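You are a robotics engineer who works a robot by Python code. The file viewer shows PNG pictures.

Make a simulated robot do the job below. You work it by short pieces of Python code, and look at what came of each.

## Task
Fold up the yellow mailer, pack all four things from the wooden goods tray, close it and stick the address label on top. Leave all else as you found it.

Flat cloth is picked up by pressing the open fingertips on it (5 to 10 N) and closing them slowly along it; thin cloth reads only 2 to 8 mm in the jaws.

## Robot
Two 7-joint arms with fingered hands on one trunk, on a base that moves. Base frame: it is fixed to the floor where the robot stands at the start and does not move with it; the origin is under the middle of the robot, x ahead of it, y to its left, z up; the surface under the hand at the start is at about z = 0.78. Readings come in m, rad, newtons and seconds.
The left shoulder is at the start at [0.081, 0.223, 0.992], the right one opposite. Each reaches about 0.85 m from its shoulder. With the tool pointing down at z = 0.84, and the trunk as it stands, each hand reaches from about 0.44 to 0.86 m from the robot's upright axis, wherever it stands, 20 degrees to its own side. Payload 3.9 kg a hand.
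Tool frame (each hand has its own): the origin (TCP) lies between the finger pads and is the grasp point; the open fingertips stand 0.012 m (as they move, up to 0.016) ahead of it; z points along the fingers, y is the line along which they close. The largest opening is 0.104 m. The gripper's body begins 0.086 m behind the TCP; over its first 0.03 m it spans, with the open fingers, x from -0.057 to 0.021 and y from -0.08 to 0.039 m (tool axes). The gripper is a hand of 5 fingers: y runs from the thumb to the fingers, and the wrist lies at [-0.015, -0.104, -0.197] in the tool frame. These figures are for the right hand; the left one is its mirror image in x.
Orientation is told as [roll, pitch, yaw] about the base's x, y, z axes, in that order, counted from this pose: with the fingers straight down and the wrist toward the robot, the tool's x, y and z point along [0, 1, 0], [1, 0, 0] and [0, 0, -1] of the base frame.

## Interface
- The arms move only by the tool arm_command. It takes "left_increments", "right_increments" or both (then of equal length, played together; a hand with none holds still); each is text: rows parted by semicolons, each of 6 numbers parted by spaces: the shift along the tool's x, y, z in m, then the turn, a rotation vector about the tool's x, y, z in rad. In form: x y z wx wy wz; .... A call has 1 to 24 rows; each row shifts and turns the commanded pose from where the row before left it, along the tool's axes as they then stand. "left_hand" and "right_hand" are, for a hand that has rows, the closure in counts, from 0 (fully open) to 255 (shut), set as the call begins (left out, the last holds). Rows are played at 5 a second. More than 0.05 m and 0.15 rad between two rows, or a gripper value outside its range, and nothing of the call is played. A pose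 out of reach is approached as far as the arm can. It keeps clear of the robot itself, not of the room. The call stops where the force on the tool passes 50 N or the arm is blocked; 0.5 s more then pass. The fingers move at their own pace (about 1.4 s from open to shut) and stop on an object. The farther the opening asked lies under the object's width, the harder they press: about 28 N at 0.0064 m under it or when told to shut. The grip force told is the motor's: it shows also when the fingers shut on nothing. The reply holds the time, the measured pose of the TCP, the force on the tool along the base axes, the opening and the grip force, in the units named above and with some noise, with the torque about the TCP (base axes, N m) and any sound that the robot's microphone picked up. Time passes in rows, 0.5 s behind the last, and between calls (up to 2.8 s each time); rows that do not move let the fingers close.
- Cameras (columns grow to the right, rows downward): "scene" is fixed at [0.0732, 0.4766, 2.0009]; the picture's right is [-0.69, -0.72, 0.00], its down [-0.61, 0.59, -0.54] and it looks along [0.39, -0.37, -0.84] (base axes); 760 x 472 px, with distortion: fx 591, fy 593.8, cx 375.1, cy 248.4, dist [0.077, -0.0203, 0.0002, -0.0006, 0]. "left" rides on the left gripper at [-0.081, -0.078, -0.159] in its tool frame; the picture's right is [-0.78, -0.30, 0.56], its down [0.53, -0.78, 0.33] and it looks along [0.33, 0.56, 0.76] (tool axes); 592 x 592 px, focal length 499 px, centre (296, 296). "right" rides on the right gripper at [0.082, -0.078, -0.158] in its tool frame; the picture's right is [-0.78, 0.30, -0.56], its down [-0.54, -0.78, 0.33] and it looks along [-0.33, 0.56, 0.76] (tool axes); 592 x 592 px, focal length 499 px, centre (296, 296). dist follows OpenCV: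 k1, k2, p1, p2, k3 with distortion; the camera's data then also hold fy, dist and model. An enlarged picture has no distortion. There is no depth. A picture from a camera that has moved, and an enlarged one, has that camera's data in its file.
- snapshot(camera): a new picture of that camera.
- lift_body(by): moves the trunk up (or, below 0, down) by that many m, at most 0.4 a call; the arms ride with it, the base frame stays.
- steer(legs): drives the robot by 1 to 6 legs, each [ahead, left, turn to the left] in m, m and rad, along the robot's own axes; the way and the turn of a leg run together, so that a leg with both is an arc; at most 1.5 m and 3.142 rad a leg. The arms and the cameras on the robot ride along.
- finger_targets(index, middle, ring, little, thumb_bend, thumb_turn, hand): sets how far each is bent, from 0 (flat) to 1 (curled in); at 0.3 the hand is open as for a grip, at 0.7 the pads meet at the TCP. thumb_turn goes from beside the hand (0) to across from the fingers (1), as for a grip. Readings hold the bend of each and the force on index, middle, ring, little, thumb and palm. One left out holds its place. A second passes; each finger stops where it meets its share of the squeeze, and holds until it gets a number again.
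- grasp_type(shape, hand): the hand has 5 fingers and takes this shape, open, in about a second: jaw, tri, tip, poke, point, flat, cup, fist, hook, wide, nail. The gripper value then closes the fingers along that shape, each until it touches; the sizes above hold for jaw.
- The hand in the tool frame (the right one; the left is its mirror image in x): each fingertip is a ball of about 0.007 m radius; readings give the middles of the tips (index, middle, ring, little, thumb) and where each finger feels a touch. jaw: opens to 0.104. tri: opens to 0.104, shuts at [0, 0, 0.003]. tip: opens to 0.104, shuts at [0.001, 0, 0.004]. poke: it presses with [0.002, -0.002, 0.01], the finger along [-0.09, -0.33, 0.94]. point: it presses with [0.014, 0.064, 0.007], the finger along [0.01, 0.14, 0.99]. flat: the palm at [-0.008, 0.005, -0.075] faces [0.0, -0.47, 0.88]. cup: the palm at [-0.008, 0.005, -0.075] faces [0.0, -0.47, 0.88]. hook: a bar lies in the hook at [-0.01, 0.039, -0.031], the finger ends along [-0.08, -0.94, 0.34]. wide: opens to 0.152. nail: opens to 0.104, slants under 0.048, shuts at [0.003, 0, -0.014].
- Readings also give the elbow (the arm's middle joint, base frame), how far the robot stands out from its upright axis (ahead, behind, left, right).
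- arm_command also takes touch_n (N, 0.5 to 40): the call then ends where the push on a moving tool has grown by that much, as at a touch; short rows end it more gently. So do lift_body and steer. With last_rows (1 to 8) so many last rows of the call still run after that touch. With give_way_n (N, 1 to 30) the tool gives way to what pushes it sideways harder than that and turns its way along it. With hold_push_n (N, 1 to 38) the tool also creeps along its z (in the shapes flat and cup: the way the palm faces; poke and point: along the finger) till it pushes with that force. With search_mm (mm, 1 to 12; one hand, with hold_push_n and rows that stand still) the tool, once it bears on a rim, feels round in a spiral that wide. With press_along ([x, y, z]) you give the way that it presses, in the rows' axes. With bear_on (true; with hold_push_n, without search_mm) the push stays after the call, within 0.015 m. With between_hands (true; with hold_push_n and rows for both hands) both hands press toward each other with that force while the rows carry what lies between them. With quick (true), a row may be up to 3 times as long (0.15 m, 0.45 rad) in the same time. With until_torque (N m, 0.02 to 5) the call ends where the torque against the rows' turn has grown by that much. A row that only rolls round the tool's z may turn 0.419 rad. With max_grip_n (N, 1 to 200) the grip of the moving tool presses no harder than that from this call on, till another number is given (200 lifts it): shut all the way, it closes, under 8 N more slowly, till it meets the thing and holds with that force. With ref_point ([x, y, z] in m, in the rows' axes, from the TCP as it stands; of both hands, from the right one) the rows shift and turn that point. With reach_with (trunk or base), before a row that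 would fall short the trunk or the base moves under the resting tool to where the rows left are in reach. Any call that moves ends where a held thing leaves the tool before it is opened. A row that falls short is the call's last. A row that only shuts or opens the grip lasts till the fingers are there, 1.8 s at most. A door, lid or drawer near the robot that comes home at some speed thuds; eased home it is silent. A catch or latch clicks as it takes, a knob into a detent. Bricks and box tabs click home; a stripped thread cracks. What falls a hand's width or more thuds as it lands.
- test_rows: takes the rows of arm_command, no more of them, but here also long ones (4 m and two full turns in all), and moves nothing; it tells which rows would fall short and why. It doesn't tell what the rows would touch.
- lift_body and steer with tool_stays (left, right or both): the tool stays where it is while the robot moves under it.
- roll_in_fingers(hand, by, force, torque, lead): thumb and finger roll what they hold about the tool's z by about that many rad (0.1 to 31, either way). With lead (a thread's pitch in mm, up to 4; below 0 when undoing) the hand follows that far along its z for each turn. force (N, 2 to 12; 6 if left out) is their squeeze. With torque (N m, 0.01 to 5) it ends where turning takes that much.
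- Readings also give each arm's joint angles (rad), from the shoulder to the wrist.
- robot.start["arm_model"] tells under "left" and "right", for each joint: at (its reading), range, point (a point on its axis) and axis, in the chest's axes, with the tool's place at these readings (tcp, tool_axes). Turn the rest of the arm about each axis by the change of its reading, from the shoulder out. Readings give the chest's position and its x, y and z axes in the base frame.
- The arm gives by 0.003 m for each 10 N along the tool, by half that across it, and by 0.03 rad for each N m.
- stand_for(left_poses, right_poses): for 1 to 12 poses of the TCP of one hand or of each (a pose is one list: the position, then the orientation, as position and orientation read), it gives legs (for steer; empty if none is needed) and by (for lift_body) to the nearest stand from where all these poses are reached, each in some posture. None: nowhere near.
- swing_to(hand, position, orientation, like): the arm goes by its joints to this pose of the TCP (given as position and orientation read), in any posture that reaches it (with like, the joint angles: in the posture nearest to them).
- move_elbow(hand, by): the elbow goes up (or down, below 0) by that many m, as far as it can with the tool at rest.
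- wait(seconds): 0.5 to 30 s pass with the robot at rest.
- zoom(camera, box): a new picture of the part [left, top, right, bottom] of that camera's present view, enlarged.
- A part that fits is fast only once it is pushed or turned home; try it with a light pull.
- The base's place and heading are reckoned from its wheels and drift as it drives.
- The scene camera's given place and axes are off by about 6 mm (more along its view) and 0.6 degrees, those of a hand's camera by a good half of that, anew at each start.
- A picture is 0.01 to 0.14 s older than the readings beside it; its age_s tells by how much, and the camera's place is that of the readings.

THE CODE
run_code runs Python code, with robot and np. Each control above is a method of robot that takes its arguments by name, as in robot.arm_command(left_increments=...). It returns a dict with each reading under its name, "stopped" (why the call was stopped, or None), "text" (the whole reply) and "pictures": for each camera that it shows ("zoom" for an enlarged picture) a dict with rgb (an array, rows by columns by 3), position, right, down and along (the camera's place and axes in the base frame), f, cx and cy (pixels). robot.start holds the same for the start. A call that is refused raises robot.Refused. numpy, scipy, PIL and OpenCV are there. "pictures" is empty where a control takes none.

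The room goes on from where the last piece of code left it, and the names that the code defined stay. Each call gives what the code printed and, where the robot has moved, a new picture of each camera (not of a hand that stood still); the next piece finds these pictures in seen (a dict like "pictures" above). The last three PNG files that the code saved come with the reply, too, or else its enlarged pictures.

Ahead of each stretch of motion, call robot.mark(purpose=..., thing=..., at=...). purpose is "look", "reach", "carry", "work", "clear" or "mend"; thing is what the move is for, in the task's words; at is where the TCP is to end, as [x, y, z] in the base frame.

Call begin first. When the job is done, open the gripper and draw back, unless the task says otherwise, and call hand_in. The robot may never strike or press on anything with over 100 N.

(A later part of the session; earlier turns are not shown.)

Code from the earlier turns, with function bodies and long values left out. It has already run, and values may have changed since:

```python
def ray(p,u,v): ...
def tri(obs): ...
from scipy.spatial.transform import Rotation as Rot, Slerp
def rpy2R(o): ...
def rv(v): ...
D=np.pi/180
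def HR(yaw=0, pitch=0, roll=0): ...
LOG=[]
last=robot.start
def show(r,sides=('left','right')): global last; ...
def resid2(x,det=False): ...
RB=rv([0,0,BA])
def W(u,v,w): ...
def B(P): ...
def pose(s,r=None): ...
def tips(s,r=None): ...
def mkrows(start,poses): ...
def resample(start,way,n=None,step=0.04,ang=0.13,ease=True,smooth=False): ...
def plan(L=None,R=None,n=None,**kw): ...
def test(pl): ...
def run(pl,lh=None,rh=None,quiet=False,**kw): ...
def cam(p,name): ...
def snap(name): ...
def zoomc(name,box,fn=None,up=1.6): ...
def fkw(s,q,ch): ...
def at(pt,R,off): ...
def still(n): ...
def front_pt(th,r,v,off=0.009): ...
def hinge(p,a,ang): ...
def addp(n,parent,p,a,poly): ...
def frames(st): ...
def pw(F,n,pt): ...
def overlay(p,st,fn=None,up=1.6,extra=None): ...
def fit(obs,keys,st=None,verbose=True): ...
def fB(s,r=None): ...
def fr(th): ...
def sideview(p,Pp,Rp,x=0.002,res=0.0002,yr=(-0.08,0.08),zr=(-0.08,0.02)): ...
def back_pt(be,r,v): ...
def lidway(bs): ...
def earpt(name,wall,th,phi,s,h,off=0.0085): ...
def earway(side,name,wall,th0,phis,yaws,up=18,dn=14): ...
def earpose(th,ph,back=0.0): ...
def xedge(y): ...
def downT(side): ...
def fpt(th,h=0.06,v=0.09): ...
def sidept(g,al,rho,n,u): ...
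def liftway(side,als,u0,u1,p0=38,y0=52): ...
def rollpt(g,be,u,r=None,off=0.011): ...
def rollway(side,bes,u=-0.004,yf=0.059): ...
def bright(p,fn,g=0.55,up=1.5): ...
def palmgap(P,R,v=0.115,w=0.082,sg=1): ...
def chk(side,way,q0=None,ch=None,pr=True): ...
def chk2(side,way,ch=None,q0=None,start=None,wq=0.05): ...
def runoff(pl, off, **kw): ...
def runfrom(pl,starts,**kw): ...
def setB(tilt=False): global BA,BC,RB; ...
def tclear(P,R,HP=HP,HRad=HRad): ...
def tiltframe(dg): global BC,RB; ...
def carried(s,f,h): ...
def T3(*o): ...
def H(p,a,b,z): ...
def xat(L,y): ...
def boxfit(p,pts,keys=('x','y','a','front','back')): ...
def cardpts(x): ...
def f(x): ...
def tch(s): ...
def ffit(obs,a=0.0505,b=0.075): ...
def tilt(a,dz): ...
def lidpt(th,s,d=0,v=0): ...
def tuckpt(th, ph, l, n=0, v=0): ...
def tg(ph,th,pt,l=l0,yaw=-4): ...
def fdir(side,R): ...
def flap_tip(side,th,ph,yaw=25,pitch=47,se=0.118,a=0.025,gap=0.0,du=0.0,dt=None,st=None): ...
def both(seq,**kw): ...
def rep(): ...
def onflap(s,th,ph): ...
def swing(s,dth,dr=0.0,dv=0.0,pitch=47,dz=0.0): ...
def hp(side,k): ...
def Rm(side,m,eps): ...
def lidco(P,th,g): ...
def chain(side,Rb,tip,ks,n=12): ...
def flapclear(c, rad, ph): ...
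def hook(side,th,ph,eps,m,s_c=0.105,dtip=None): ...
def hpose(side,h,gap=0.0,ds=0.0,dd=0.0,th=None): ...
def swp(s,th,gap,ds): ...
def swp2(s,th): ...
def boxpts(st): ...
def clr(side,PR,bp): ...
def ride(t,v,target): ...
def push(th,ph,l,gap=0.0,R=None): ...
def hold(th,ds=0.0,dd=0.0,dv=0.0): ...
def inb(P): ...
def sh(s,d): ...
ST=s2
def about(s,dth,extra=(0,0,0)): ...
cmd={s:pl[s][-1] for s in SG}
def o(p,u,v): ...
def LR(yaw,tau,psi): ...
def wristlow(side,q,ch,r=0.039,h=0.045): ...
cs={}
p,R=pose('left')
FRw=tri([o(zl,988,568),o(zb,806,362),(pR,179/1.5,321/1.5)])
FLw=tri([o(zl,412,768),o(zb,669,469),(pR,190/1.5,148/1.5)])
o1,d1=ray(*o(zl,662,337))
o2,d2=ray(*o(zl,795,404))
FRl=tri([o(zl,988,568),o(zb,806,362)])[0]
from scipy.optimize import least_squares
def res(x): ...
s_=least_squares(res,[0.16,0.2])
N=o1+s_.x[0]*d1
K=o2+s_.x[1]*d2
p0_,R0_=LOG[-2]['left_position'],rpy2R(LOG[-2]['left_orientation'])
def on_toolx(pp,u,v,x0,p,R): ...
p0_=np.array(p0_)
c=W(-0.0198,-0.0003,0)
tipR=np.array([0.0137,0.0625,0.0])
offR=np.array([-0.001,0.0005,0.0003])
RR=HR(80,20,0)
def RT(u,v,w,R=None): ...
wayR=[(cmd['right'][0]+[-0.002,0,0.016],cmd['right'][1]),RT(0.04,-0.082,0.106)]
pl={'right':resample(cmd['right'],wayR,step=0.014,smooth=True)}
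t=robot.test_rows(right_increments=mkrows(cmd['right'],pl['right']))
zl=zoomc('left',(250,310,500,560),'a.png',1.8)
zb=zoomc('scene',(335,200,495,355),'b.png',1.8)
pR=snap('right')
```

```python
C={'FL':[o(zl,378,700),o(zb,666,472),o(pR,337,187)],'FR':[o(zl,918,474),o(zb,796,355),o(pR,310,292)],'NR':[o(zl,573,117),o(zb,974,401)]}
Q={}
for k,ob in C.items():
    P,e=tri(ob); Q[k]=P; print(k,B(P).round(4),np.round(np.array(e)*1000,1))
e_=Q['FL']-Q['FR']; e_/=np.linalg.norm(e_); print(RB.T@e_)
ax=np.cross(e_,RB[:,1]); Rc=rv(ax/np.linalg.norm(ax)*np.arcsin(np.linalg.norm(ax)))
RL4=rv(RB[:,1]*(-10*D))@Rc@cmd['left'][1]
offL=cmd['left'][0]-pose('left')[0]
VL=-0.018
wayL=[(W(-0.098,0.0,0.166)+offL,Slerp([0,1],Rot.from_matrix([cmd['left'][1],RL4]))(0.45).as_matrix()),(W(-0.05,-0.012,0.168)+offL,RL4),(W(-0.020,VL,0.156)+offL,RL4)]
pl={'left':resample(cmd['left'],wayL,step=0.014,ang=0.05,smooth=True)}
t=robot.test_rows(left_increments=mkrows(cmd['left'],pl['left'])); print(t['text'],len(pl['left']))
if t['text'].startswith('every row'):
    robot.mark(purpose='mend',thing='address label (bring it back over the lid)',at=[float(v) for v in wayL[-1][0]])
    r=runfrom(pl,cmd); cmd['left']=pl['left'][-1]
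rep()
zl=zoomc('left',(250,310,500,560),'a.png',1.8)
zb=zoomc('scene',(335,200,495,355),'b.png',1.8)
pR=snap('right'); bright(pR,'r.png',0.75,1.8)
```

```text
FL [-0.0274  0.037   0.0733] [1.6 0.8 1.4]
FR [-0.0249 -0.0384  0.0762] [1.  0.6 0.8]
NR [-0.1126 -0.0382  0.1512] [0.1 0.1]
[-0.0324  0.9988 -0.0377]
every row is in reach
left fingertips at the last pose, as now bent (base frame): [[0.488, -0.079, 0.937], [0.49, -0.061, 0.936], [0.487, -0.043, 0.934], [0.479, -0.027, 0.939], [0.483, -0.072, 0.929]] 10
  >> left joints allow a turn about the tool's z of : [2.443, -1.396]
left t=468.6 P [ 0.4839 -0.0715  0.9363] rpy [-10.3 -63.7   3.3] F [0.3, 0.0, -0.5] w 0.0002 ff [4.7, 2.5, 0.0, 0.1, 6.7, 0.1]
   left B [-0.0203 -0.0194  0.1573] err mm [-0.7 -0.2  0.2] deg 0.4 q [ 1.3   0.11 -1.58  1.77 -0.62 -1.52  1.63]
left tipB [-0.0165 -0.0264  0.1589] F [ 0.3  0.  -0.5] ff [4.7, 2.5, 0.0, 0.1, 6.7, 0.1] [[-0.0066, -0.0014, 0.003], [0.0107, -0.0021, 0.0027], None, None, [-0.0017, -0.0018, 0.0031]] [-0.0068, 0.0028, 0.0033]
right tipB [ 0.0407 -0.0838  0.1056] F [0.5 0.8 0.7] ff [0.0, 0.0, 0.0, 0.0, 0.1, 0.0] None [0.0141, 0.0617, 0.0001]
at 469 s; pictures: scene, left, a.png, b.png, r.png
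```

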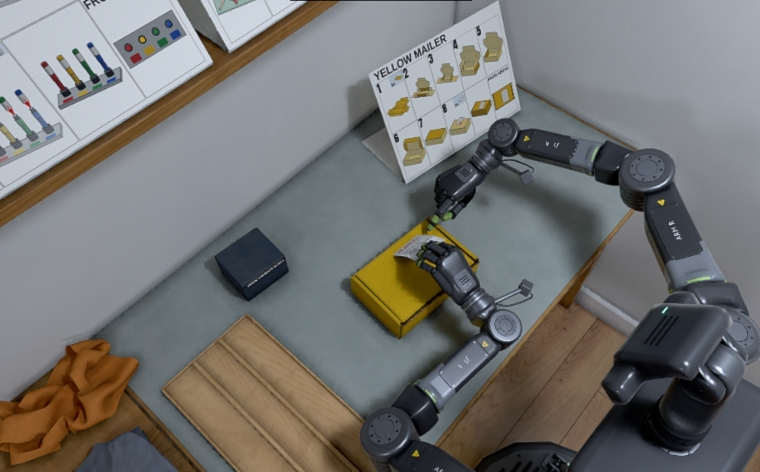

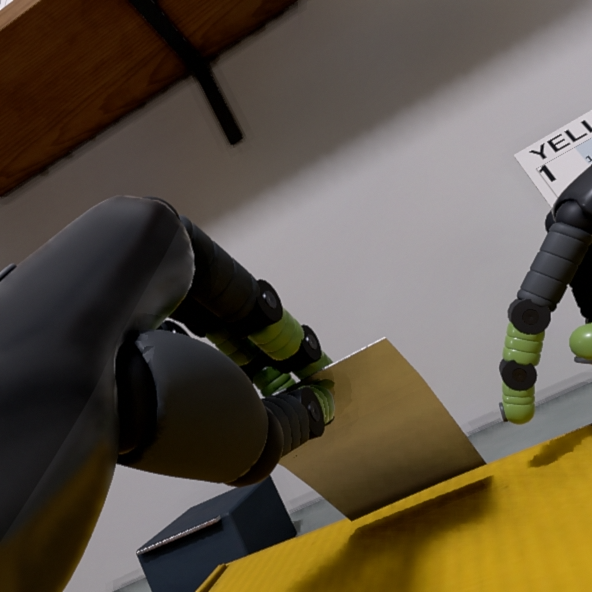

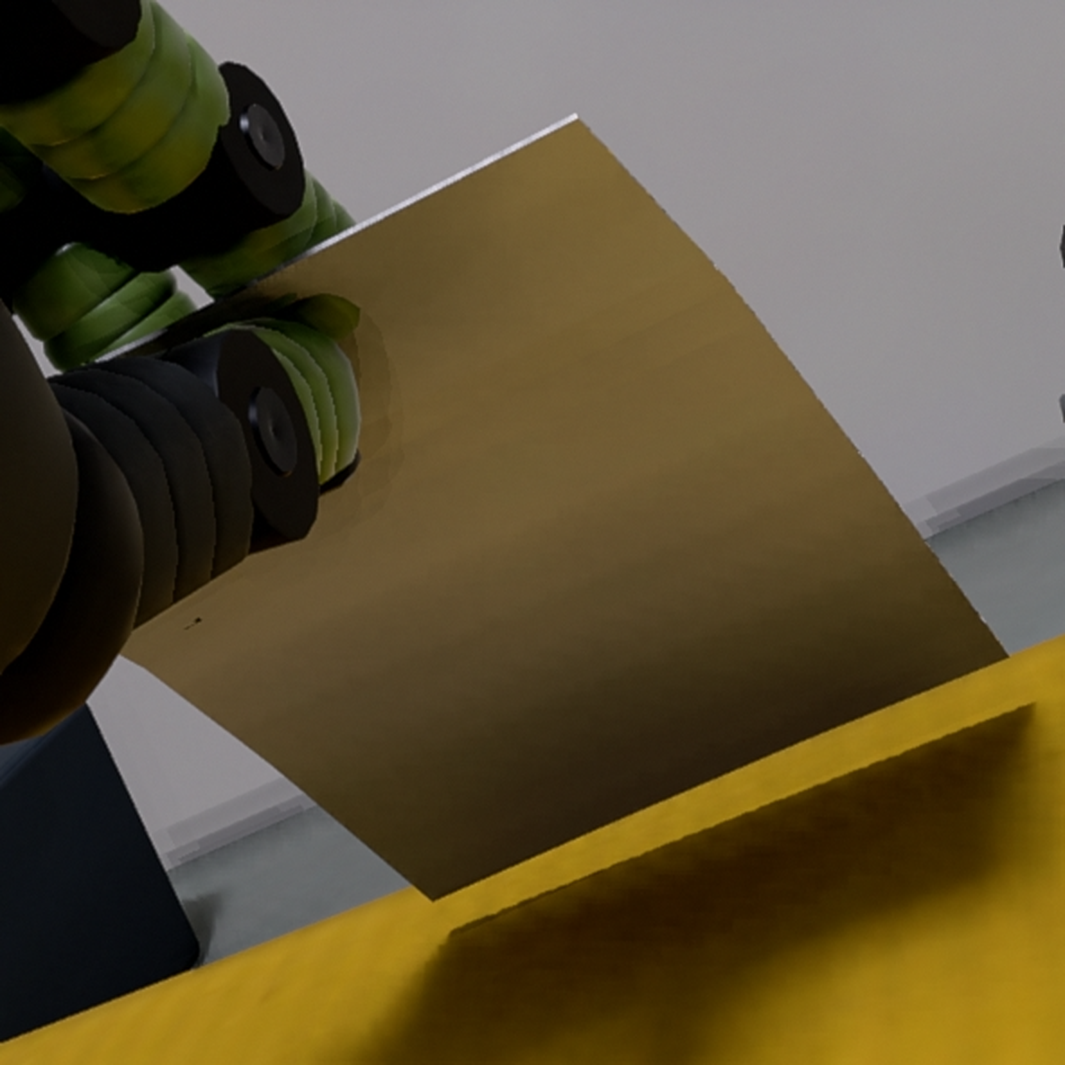

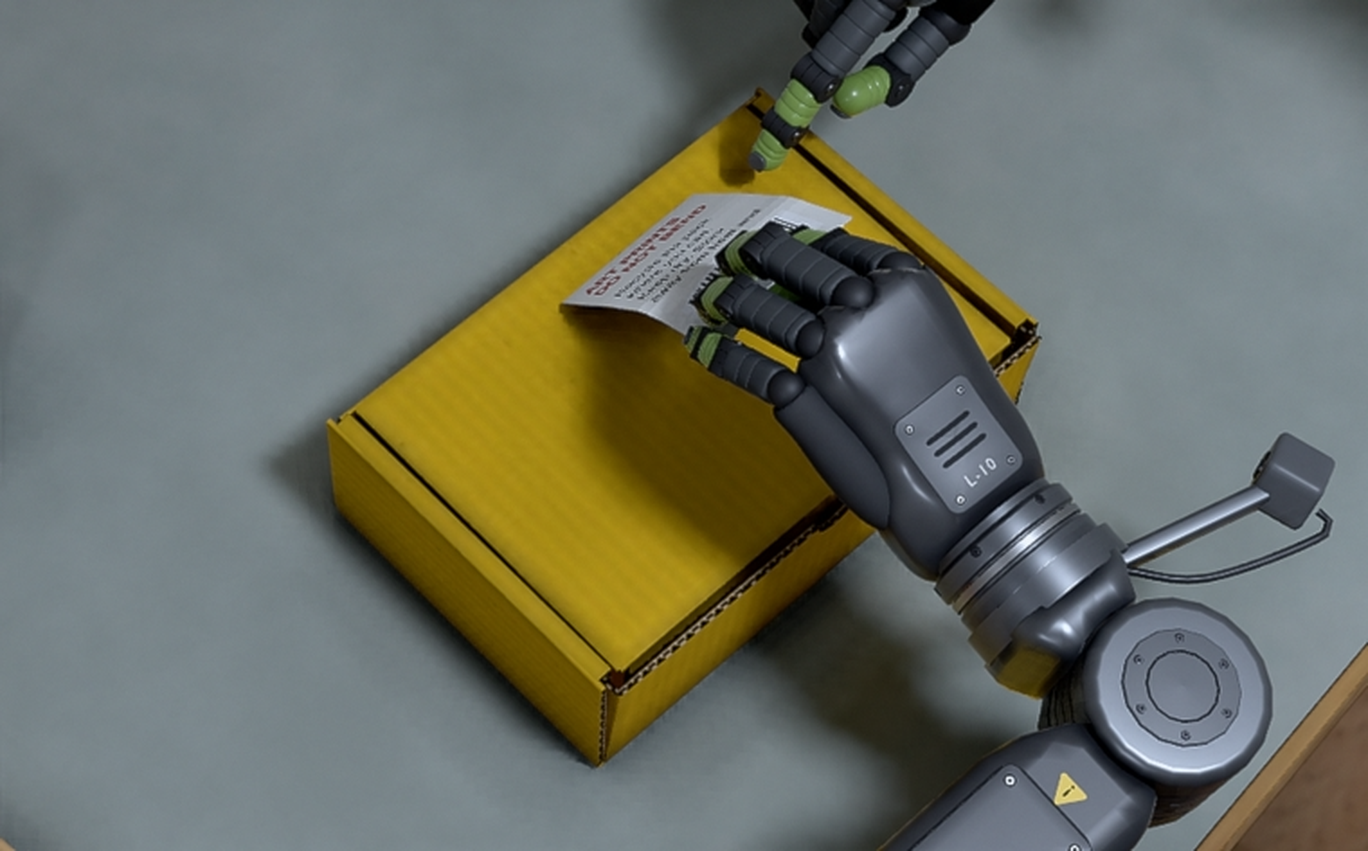

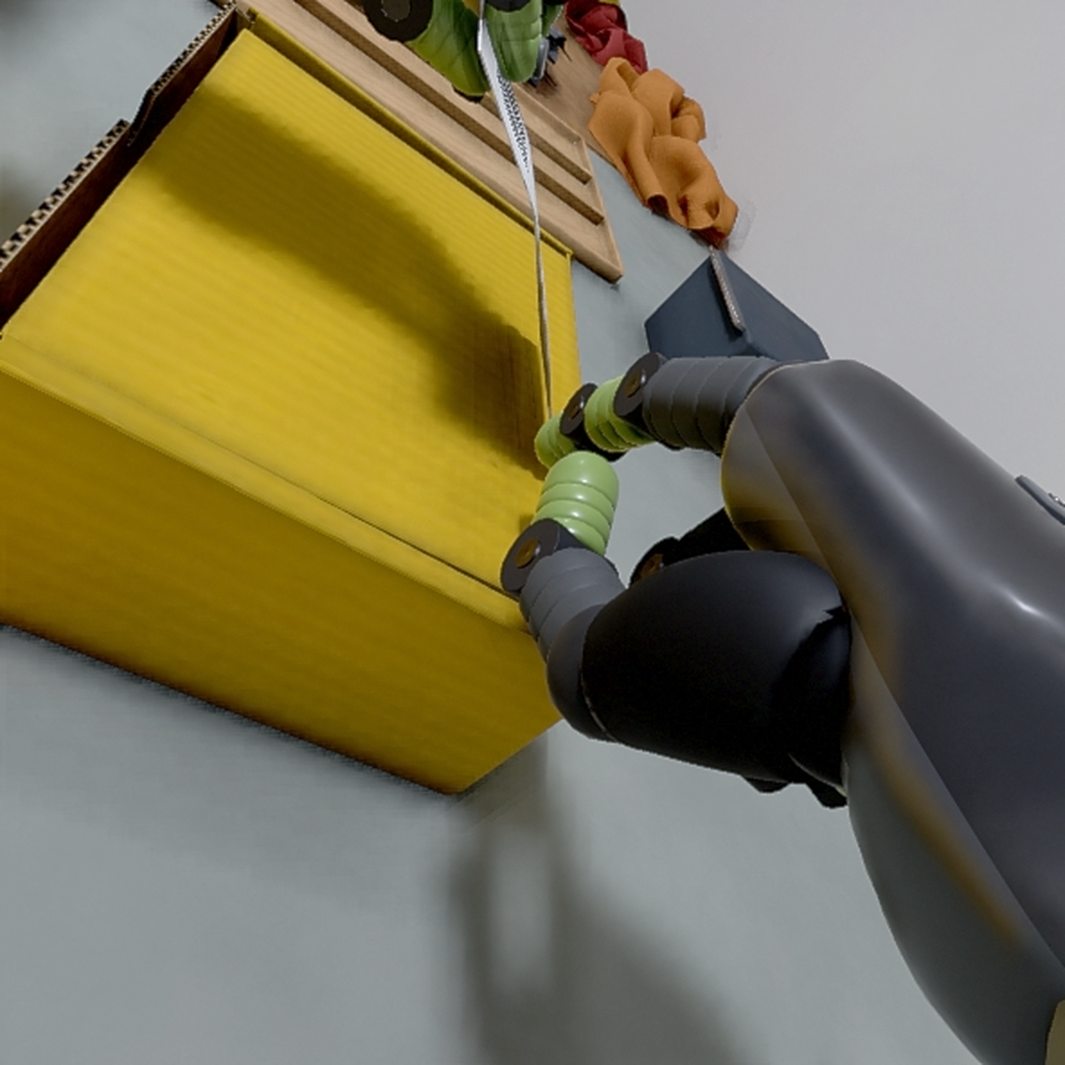

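```python
C={'FL':[o(zl,434,900),o(zb,561,302)],'FR':[o(zl,1009,657),o(zb,692,194)],'NR':[o(zl,577,115),o(zb,851,216)]}
Q={}
for k,ob in C.items():
    P,e=tri(ob); Q[k]=P; print(k,B(P).round(4),np.round(np.array(e)*1000,1))
e_=Q['FL']-Q['FR']; e_/=np.linalg.norm(e_); print(RB.T@e_)
ax=np.cross(e_,RB[:,1]); Rc=rv(ax/np.linalg.norm(ax)*np.arcsin(np.linalg.norm(ax)))
rel=RB.T@Rc@((Q['FL']+Q['FR'])/2-pose('left')[0]); print('rel',rel,np.linalg.norm(rel))
```

```text
FL [0.0556 0.0168 0.0815] [0.6 0.6]
FR [ 0.0569 -0.0587  0.0834] [0.4 0.4]
NR [-0.0268 -0.0585  0.1604] [0.5 0.5]
[-0.0176  0.9995 -0.0251]
rel [ 0.0766 -0.001  -0.0749] 0.10713183429628051
at 469 s; pictures: none, as the robot has not moved
```

```python
offL=cmd['left'][0]-pose('left')[0]
R5=Rc@cmd['left'][1]; VL=-0.019; VC=-0.020
wayL=[(W(u,VL,0.0755+h)+offL,rv(RB[:,1]*(dt*D))@R5) for u,h,dt in [(-0.0206,0.075,0),(-0.0326,0.06,2),(-0.0405,0.045,5),(-0.0442,0.030,8)]]
offR=cmd['right'][0]-pose('right')[0]; tipR=np.array(last['right_fingertips'][0])
pl={'left':resample(cmd['left'],wayL,step=0.007,ang=0.025,smooth=True)}
pl['right']=resample(cmd['right'],[(cmd['right'][0]+[0,0.004,0],RR),RT(0.033,VC,0.103)],n=len(pl['left']))
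t=robot.test_rows(left_increments=mkrows(cmd['left'],pl['left']),right_increments=mkrows(cmd['right'],pl['right'])); print(t['text'],len(pl['left']))
if t['text'].startswith('every row'):
    robot.mark(purpose='mend',thing='address label (lay its far end on the lid)',at=[float(v) for v in wayL[-1][0]])
    r=runfrom(pl,cmd,touch_n=4.0)
    for s in pl: cmd[s]=pl[s][-1] if not r['stopped'] else pose(s)
rep()
z4=zoomc('scene',(380,228,455,292),'b.png',1.8)
pR=snap('right'); bright(pR,'r.png',0.75,1.8)
```

```text
every row is in reach
left fingertips at the last pose, as now bent (base frame): [[0.465, -0.077, 0.885], [0.467, -0.06, 0.884], [0.464, -0.042, 0.882], [0.456, -0.026, 0.889], [0.458, -0.071, 0.877]]
right fingertips at the last pose, as now bent (base frame): [[0.536, -0.073, 0.881], [0.545, -0.16, 0.912], [0.559, -0.167, 0.916], [0.571, -0.171, 0.92], [0.525, -0.11, 0.896]] 11
  >> left joints allow a turn about the tool's z of : [2.443, -1.396]
  >> right joints allow a turn about the tool's z of : [0.873, -0.698]
left t=471.8 P [ 0.4594 -0.07    0.8826] rpy [ -6.8 -56.   -1.1] F [-0.6, 1.2, -0.2] w 0.0002 ff [5.3, 2.3, 0.0, 0.1, 7.4, 0.0]
right t=471.8 P [ 0.5392 -0.1339  0.8591] rpy [  0.3 -19.9  79.8] F [0.1, -0.5, 0.4] w 0.096 ff [0.1, 0.1, 0.0, 0.0, 0.1, 0.0]
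   left B [-0.0449 -0.019   0.1036] err mm [-1.4 -0.2 -1.7] deg 0.3 q [ 1.23  0.13 -1.6   1.82 -0.56 -1.54  1.61]
   right B [ 0.0378 -0.0792  0.0801] err mm [ 0.2 -1.6 -2.2] deg 0.3 q [ 1.87  0.69 -2.05  1.1  -0.22  0.96  1.62]
left tipB [-0.0408 -0.0242  0.1034] F [-0.7  1.2 -0.2] ff [5.3, 2.3, 0.0, 0.1, 7.4, 0.0] [[-0.0042, -0.0021, 0.0025], [0.0095, -0.0022, 0.0024], None, None, [0.0001, -0.0029, 0.0031]] [-0.0048, 0.002, 0.004]
right tipB [ 0.0315 -0.0199  0.1011] F [ 0.1 -0.5  0.4] ff [0.1, 0.1, 0.0, 0.0, 0.1, 0.0] None [0.0141, 0.0617, 0.0001]
at 472 s; pictures: scene, right, left, b.png, r.png
```

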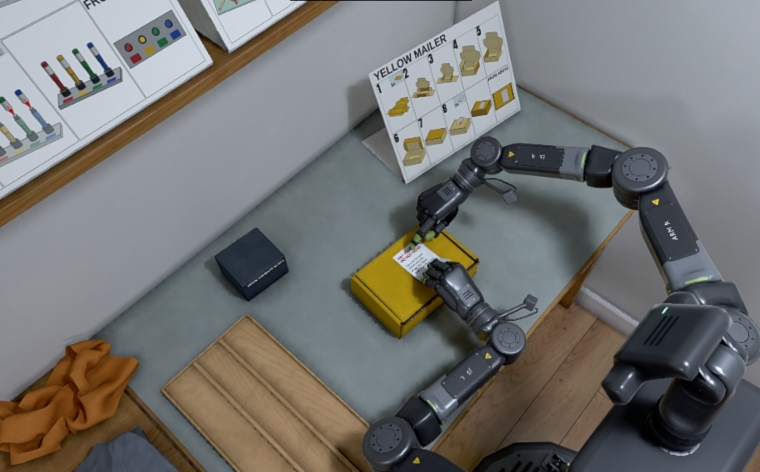

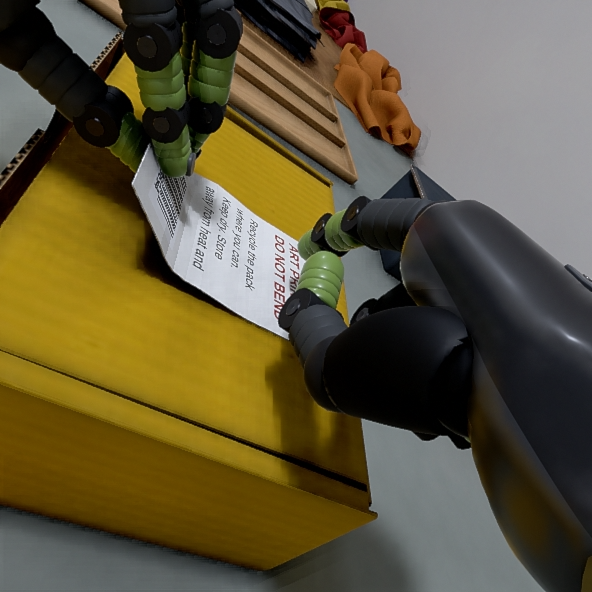

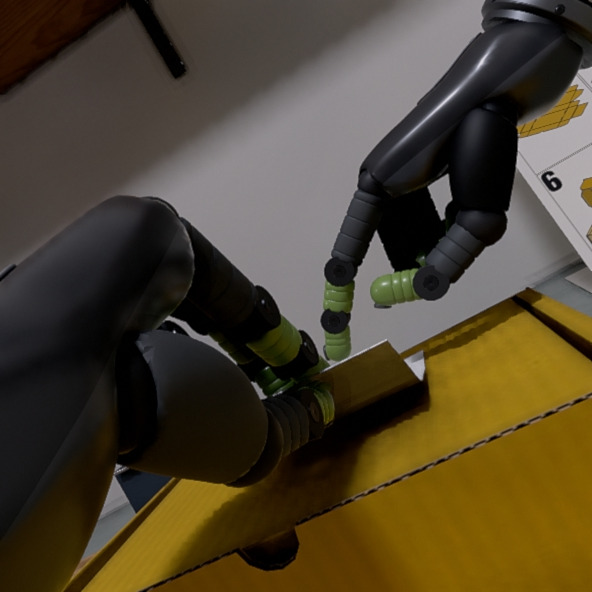

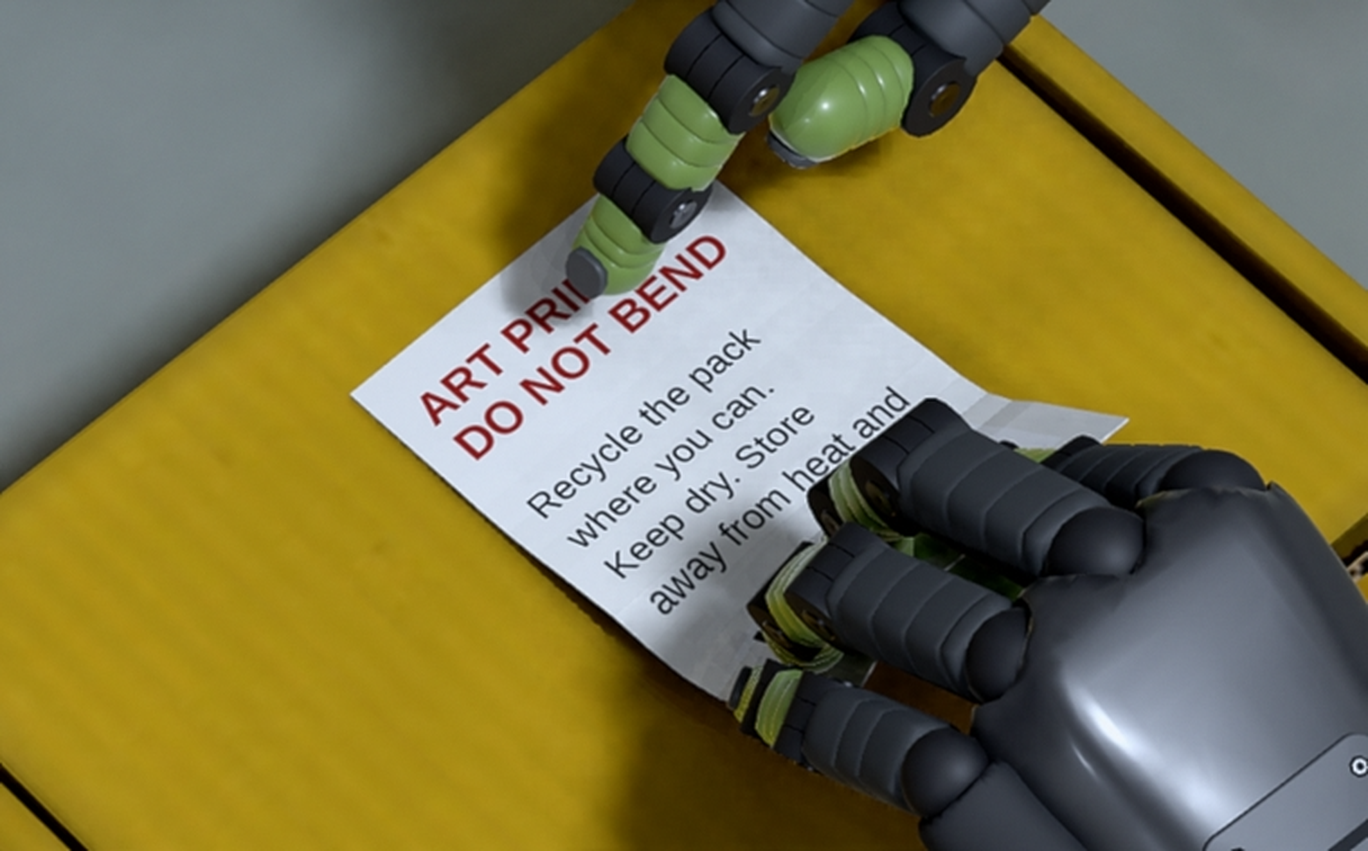

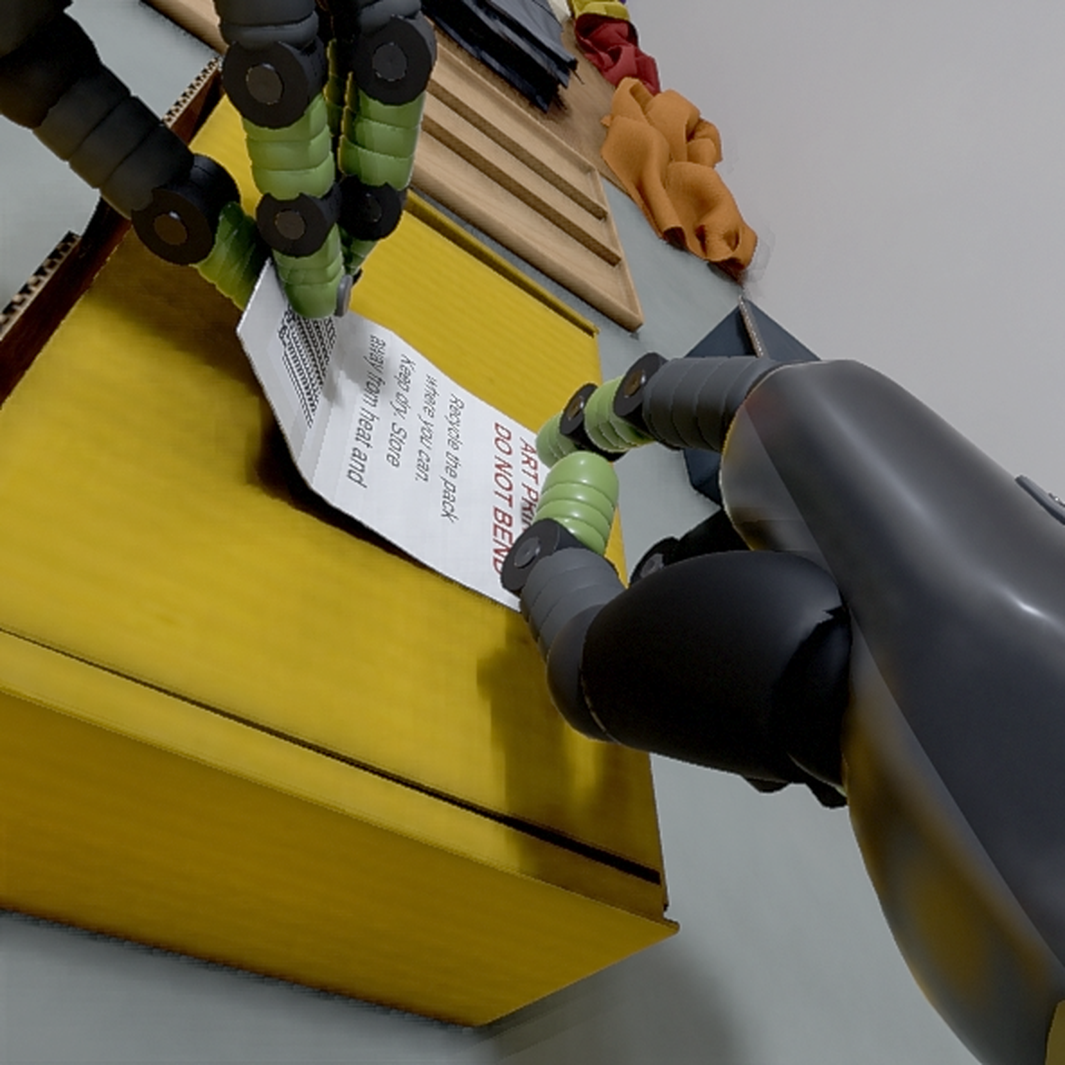

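```python
for a,b in [((350,394),(585,203)),((350,394),(500,530)),((718,182),(850,292))]:
    A_=B(H(z4,*a,0.8545)); B_=B(H(z4,*b,0.8545)); d=B_-A_; print(A_.round(4),B_.round(4),np.degrees(np.arctan2(d[1],d[0])).round(1))
offR=cmd['right'][0]-pose('right')[0]; offR[2]=0.001
pp=resample(cmd['right'],[RT(0.033,VC,0.085)],n=4,ease=False); pp+=resample(pp[-1],[RT(0.033,VC,0.0735)],n=6,ease=False)
pl={'right':pp}
robot.mark(purpose='work',thing='address label (press its far end onto the lid)',at=[float(v) for v in RT(0.033,VC,0.080)[0]])
r=runfrom(pl,cmd,touch_n=8.0)
rep()
pR=snap('right'); bright(pR,'r.png',0.75,1.8)
```

```text
[0.0537 0.0189 0.0755] [ 0.0547 -0.0372  0.0755] -89.0
[0.0537 0.0189 0.0755] [0.017  0.0186 0.0755] -179.5
[ 0.0423 -0.057   0.0755] [ 0.011  -0.0579  0.0755] -178.3
  >> right joints allow a turn about the tool's z of : [0.873, -0.698]
right t=474.4 P [ 0.5418 -0.1341  0.8352] rpy [  0.2 -20.8  79.8] F [-1.2, -1.8, 6.3] w 0.0001 ff [6.3, 0.0, 0.0, 0.0, 0.1, 0.0]
   right B [ 0.0404 -0.0793  0.0562] err mm [ 1.  -1.6  2.7] deg 0.8 q [ 1.8   0.68 -2.03  1.06 -0.21  0.96  1.56]
left tipB [-0.0415 -0.0255  0.1041] F [-0.   0.1  0. ] ff [5.4, 2.0, 0.1, 0.0, 7.2, 0.0] [[-0.006, -0.0012, 0.0034], [0.0101, -0.0029, 0.003], None, None, [-0.0012, -0.0033, 0.0024]] [-0.0058, 0.0025, 0.0035]
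right tipB [ 0.0351 -0.0161  0.0812] F [-1.1 -1.9  6.3] ff [6.3, 0.0, 0.0, 0.0, 0.1, 0.0] [[0.0132, 0.0633, 0.0024], None, None, None, None] [0.0136, 0.0668, -0.0013]
at 474 s; pictures: scene, right, r.png
```

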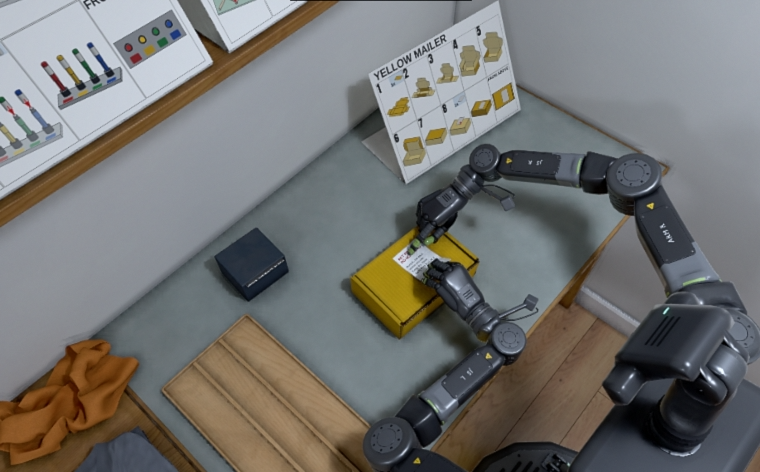

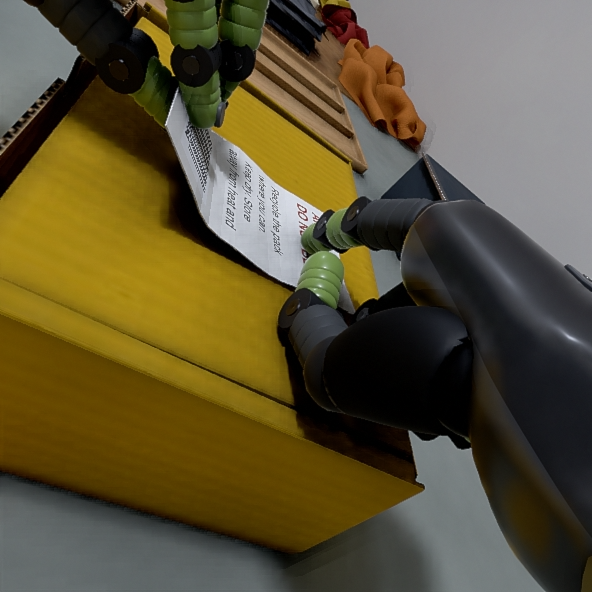

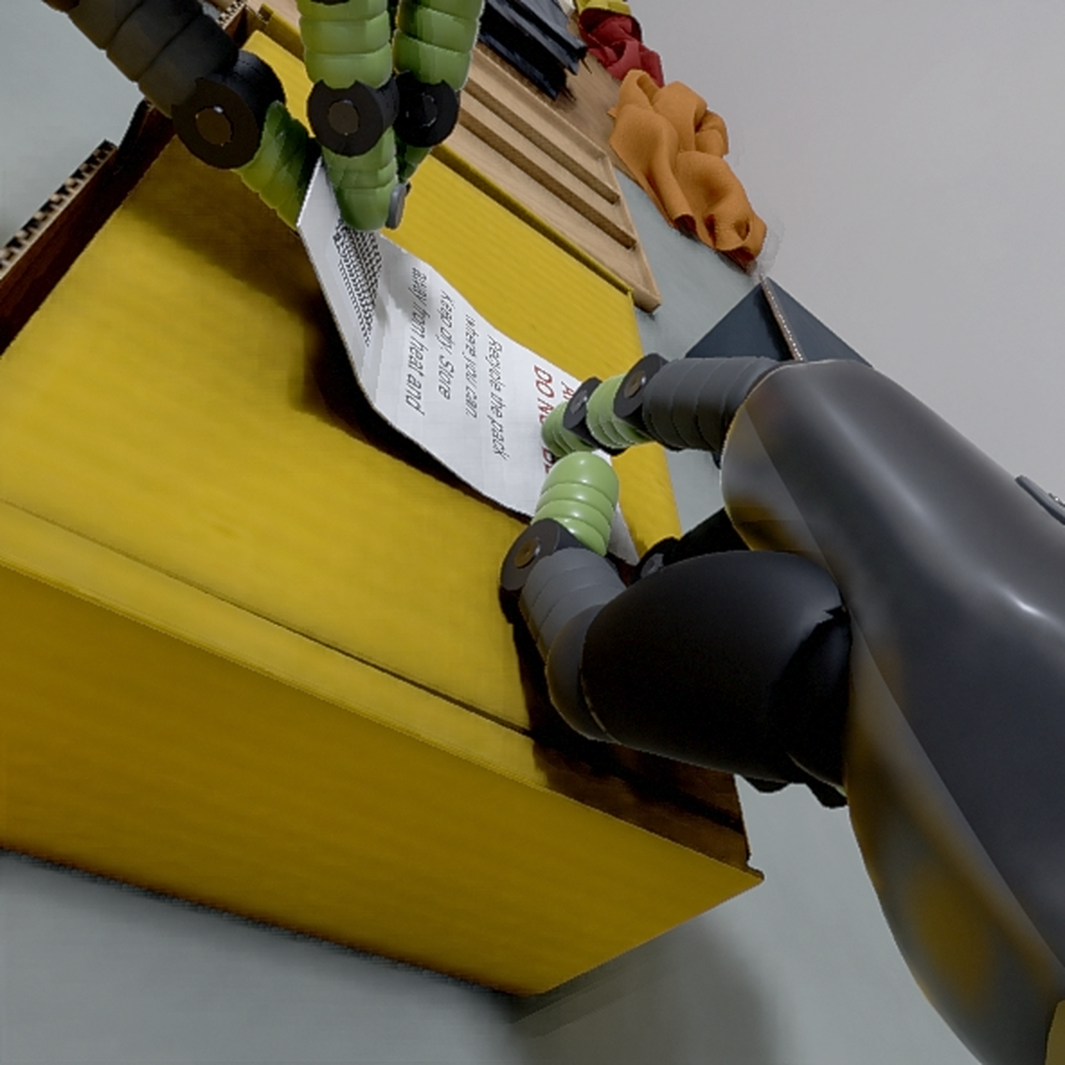

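```python
cmd['right']=pl['right'][-1]
robot.mark(purpose='clear',thing='address label (open the fingers)',at=[float(v) for v in cmd['left'][0]])
r=show(robot.finger_targets(index=0.56,middle=0.56,ring=0.56,little=0.56,hand='left'))
print(last['left_fingertips'],last['left_bend']); rep()
pR=snap('right'); bright(pR,'r.png',0.75,1.8)
```

```text
left t=475.7 P [ 0.4589 -0.07    0.8828] rpy [ -6.6 -56.   -1.1] F [0.0, -0.9, -1.2] w 0.0059 ff [0.0, 0.1, 0.0, 0.1, 1.1, 0.0]
right t=475.7 P [ 0.5421 -0.1322  0.8368] rpy [  0.3 -20.7  80. ] F [-1.6, -0.6, 8.6] w 0.0001 ff [9.1, 0.0, 0.1, 0.0, 0.0, 0.0]
[[-0.0051, 0.0123, 0.0063], [0.0103, 0.014, 0.0033], [0.0256, 0.0093, 0.0013], [0.0435, 0.008, -0.0121], [-0.0008, -0.0081, 0.0017]] [0.63, 0.65, 0.68, 0.7, 0.68, 1.0]
left tipB [-0.0336 -0.0246  0.1108] F [-0.1 -0.4  0.1] ff [0.0, 0.1, 0.0, 0.1, 1.1, 0.0] [None, None, None, None, [-0.001, -0.0022, 0.0033]] [-0.0051, 0.0123, 0.0063]
right tipB [ 0.0353 -0.0163  0.0811] F [-0.7 -0.9  7.6] ff [9.1, 0.0, 0.1, 0.0, 0.0, 0.0] [[0.0132, 0.0623, 0.0027], None, None, None, None] [0.0131, 0.0643, -0.0006]
at 476 s; pictures: scene, left, r.png
```

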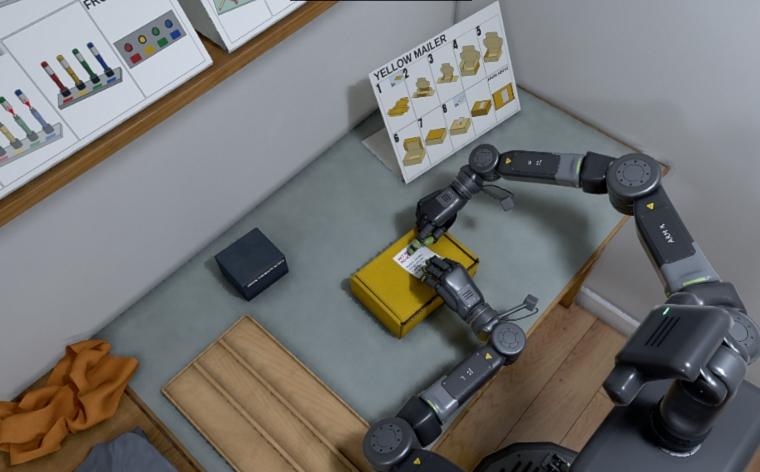

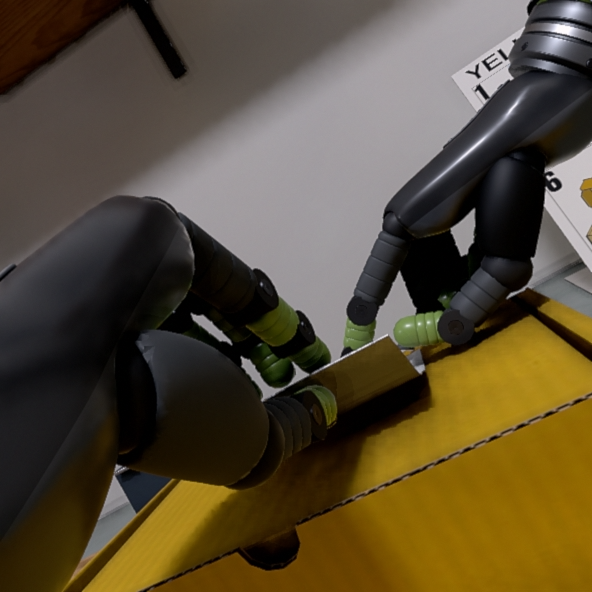

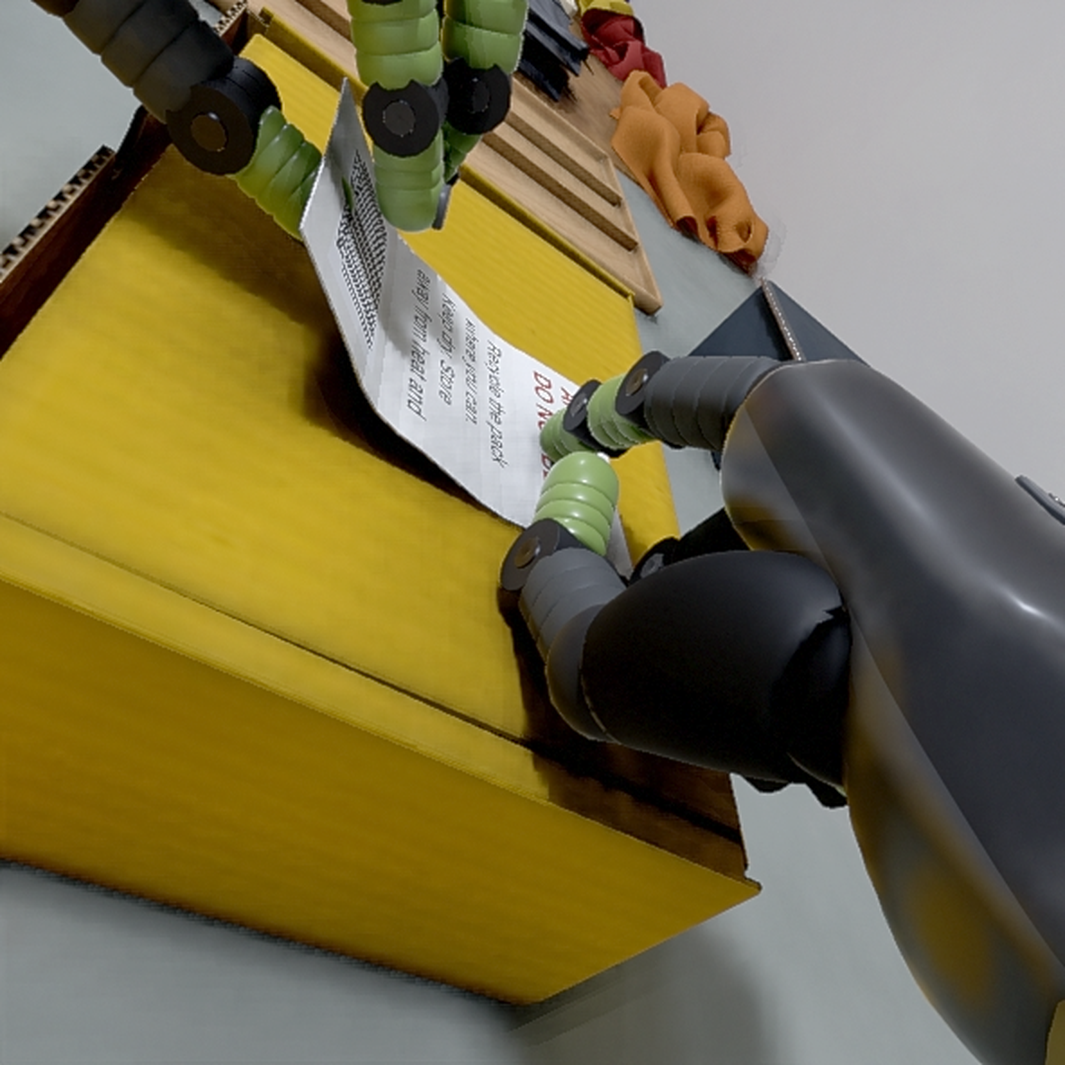

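```python
th=np.array([-0.0005,-0.008,0.002]); c0=cmd['left']; T0=c0[0]+c0[1]@th
print('thumb cmd B',B(T0),'meas',B(tips('left')[4]))
def TH(du,dw,dt): 
    R=rv(RB[:,1]*(dt*D))@c0[1]; return (T0+RB@np.array([du,0,dw])-R@th,R)
wayL=[TH(-0.003,-0.004,14),TH(-0.007,-0.007,28),TH(-0.012,-0.007,38)]
pl={'left':resample(c0,wayL,step=0.003,ang=0.06,smooth=True)}
t=robot.test_rows(left_increments=mkrows(c0,pl['left'])); print(t['text'],len(pl['left']))
if t['text'].startswith('every row'):
    robot.mark(purpose='clear',thing='address label (roll the thumb out from under it)',at=[float(v) for v in wayL[-1][0]])
    r=runfrom(pl,cmd,touch_n=3.0)
    cmd['left']=pl['left'][-1] if not r['stopped'] else pose('left')
print(last['left_fingertips'],last['left_bend'],B(tips('left')[4])); rep()
pR=snap('right'); bright(pR,'r.png',0.75,1.8)
pL=snap('left'); bright(pL,'l.png',0.75,1.8)
```

```text
thumb cmd B [-0.0464 -0.0196  0.0976] meas [-0.0485 -0.0201  0.0962]
every row is in reach
left fingertips at the last pose, as now bent (base frame): [[0.466, -0.076, 0.872], [0.468, -0.06, 0.873], [0.464, -0.044, 0.874], [0.459, -0.026, 0.883], [0.446, -0.07, 0.869]] 13
  >> left joints allow a turn about the tool's z of : [3.84, -1.745]
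left t=478.9 P [ 0.4527 -0.0698  0.875 ] rpy [ -6.  -18.   -1.9] F [0.2, 0.1, 0.0] w 0.0177 ff [0.0, 0.0, 0.0, 0.0, 0.1, 0.0]
   left B [-0.0516 -0.0192  0.096 ] err mm [-0.2 -0.4  1.1] deg 0.2 q [ 1.3   0.07 -1.26  1.77  0.24 -1.62  1.32]
[[-0.0058, 0.0237, 0.0061], [0.0104, 0.0244, 0.0051], [0.0281, 0.026, -0.0001], [0.0433, 0.0276, -0.0115], [-0.0008, -0.0081, 0.0017]] [0.55, 0.56, 0.56, 0.56, 0.69, 1.0] [-0.0588 -0.0202  0.092 ]
left tipB [-0.0273 -0.0253  0.0981] F [0.2 0.1 0. ] ff [0.0, 0.0, 0.0, 0.0, 0.1, 0.0] None [-0.0058, 0.0237, 0.0061]
right tipB [ 0.0343 -0.0162  0.0814] F [-0.7  1.6  9.8] ff [8.8, 0.1, 0.0, 0.1, 0.0, 0.0] [[0.0144, 0.0605, 0.0033], None, None, None, None] [0.0141, 0.0622, -0.0001]
at 479 s; pictures: scene, right, left, r.png, l.png
```

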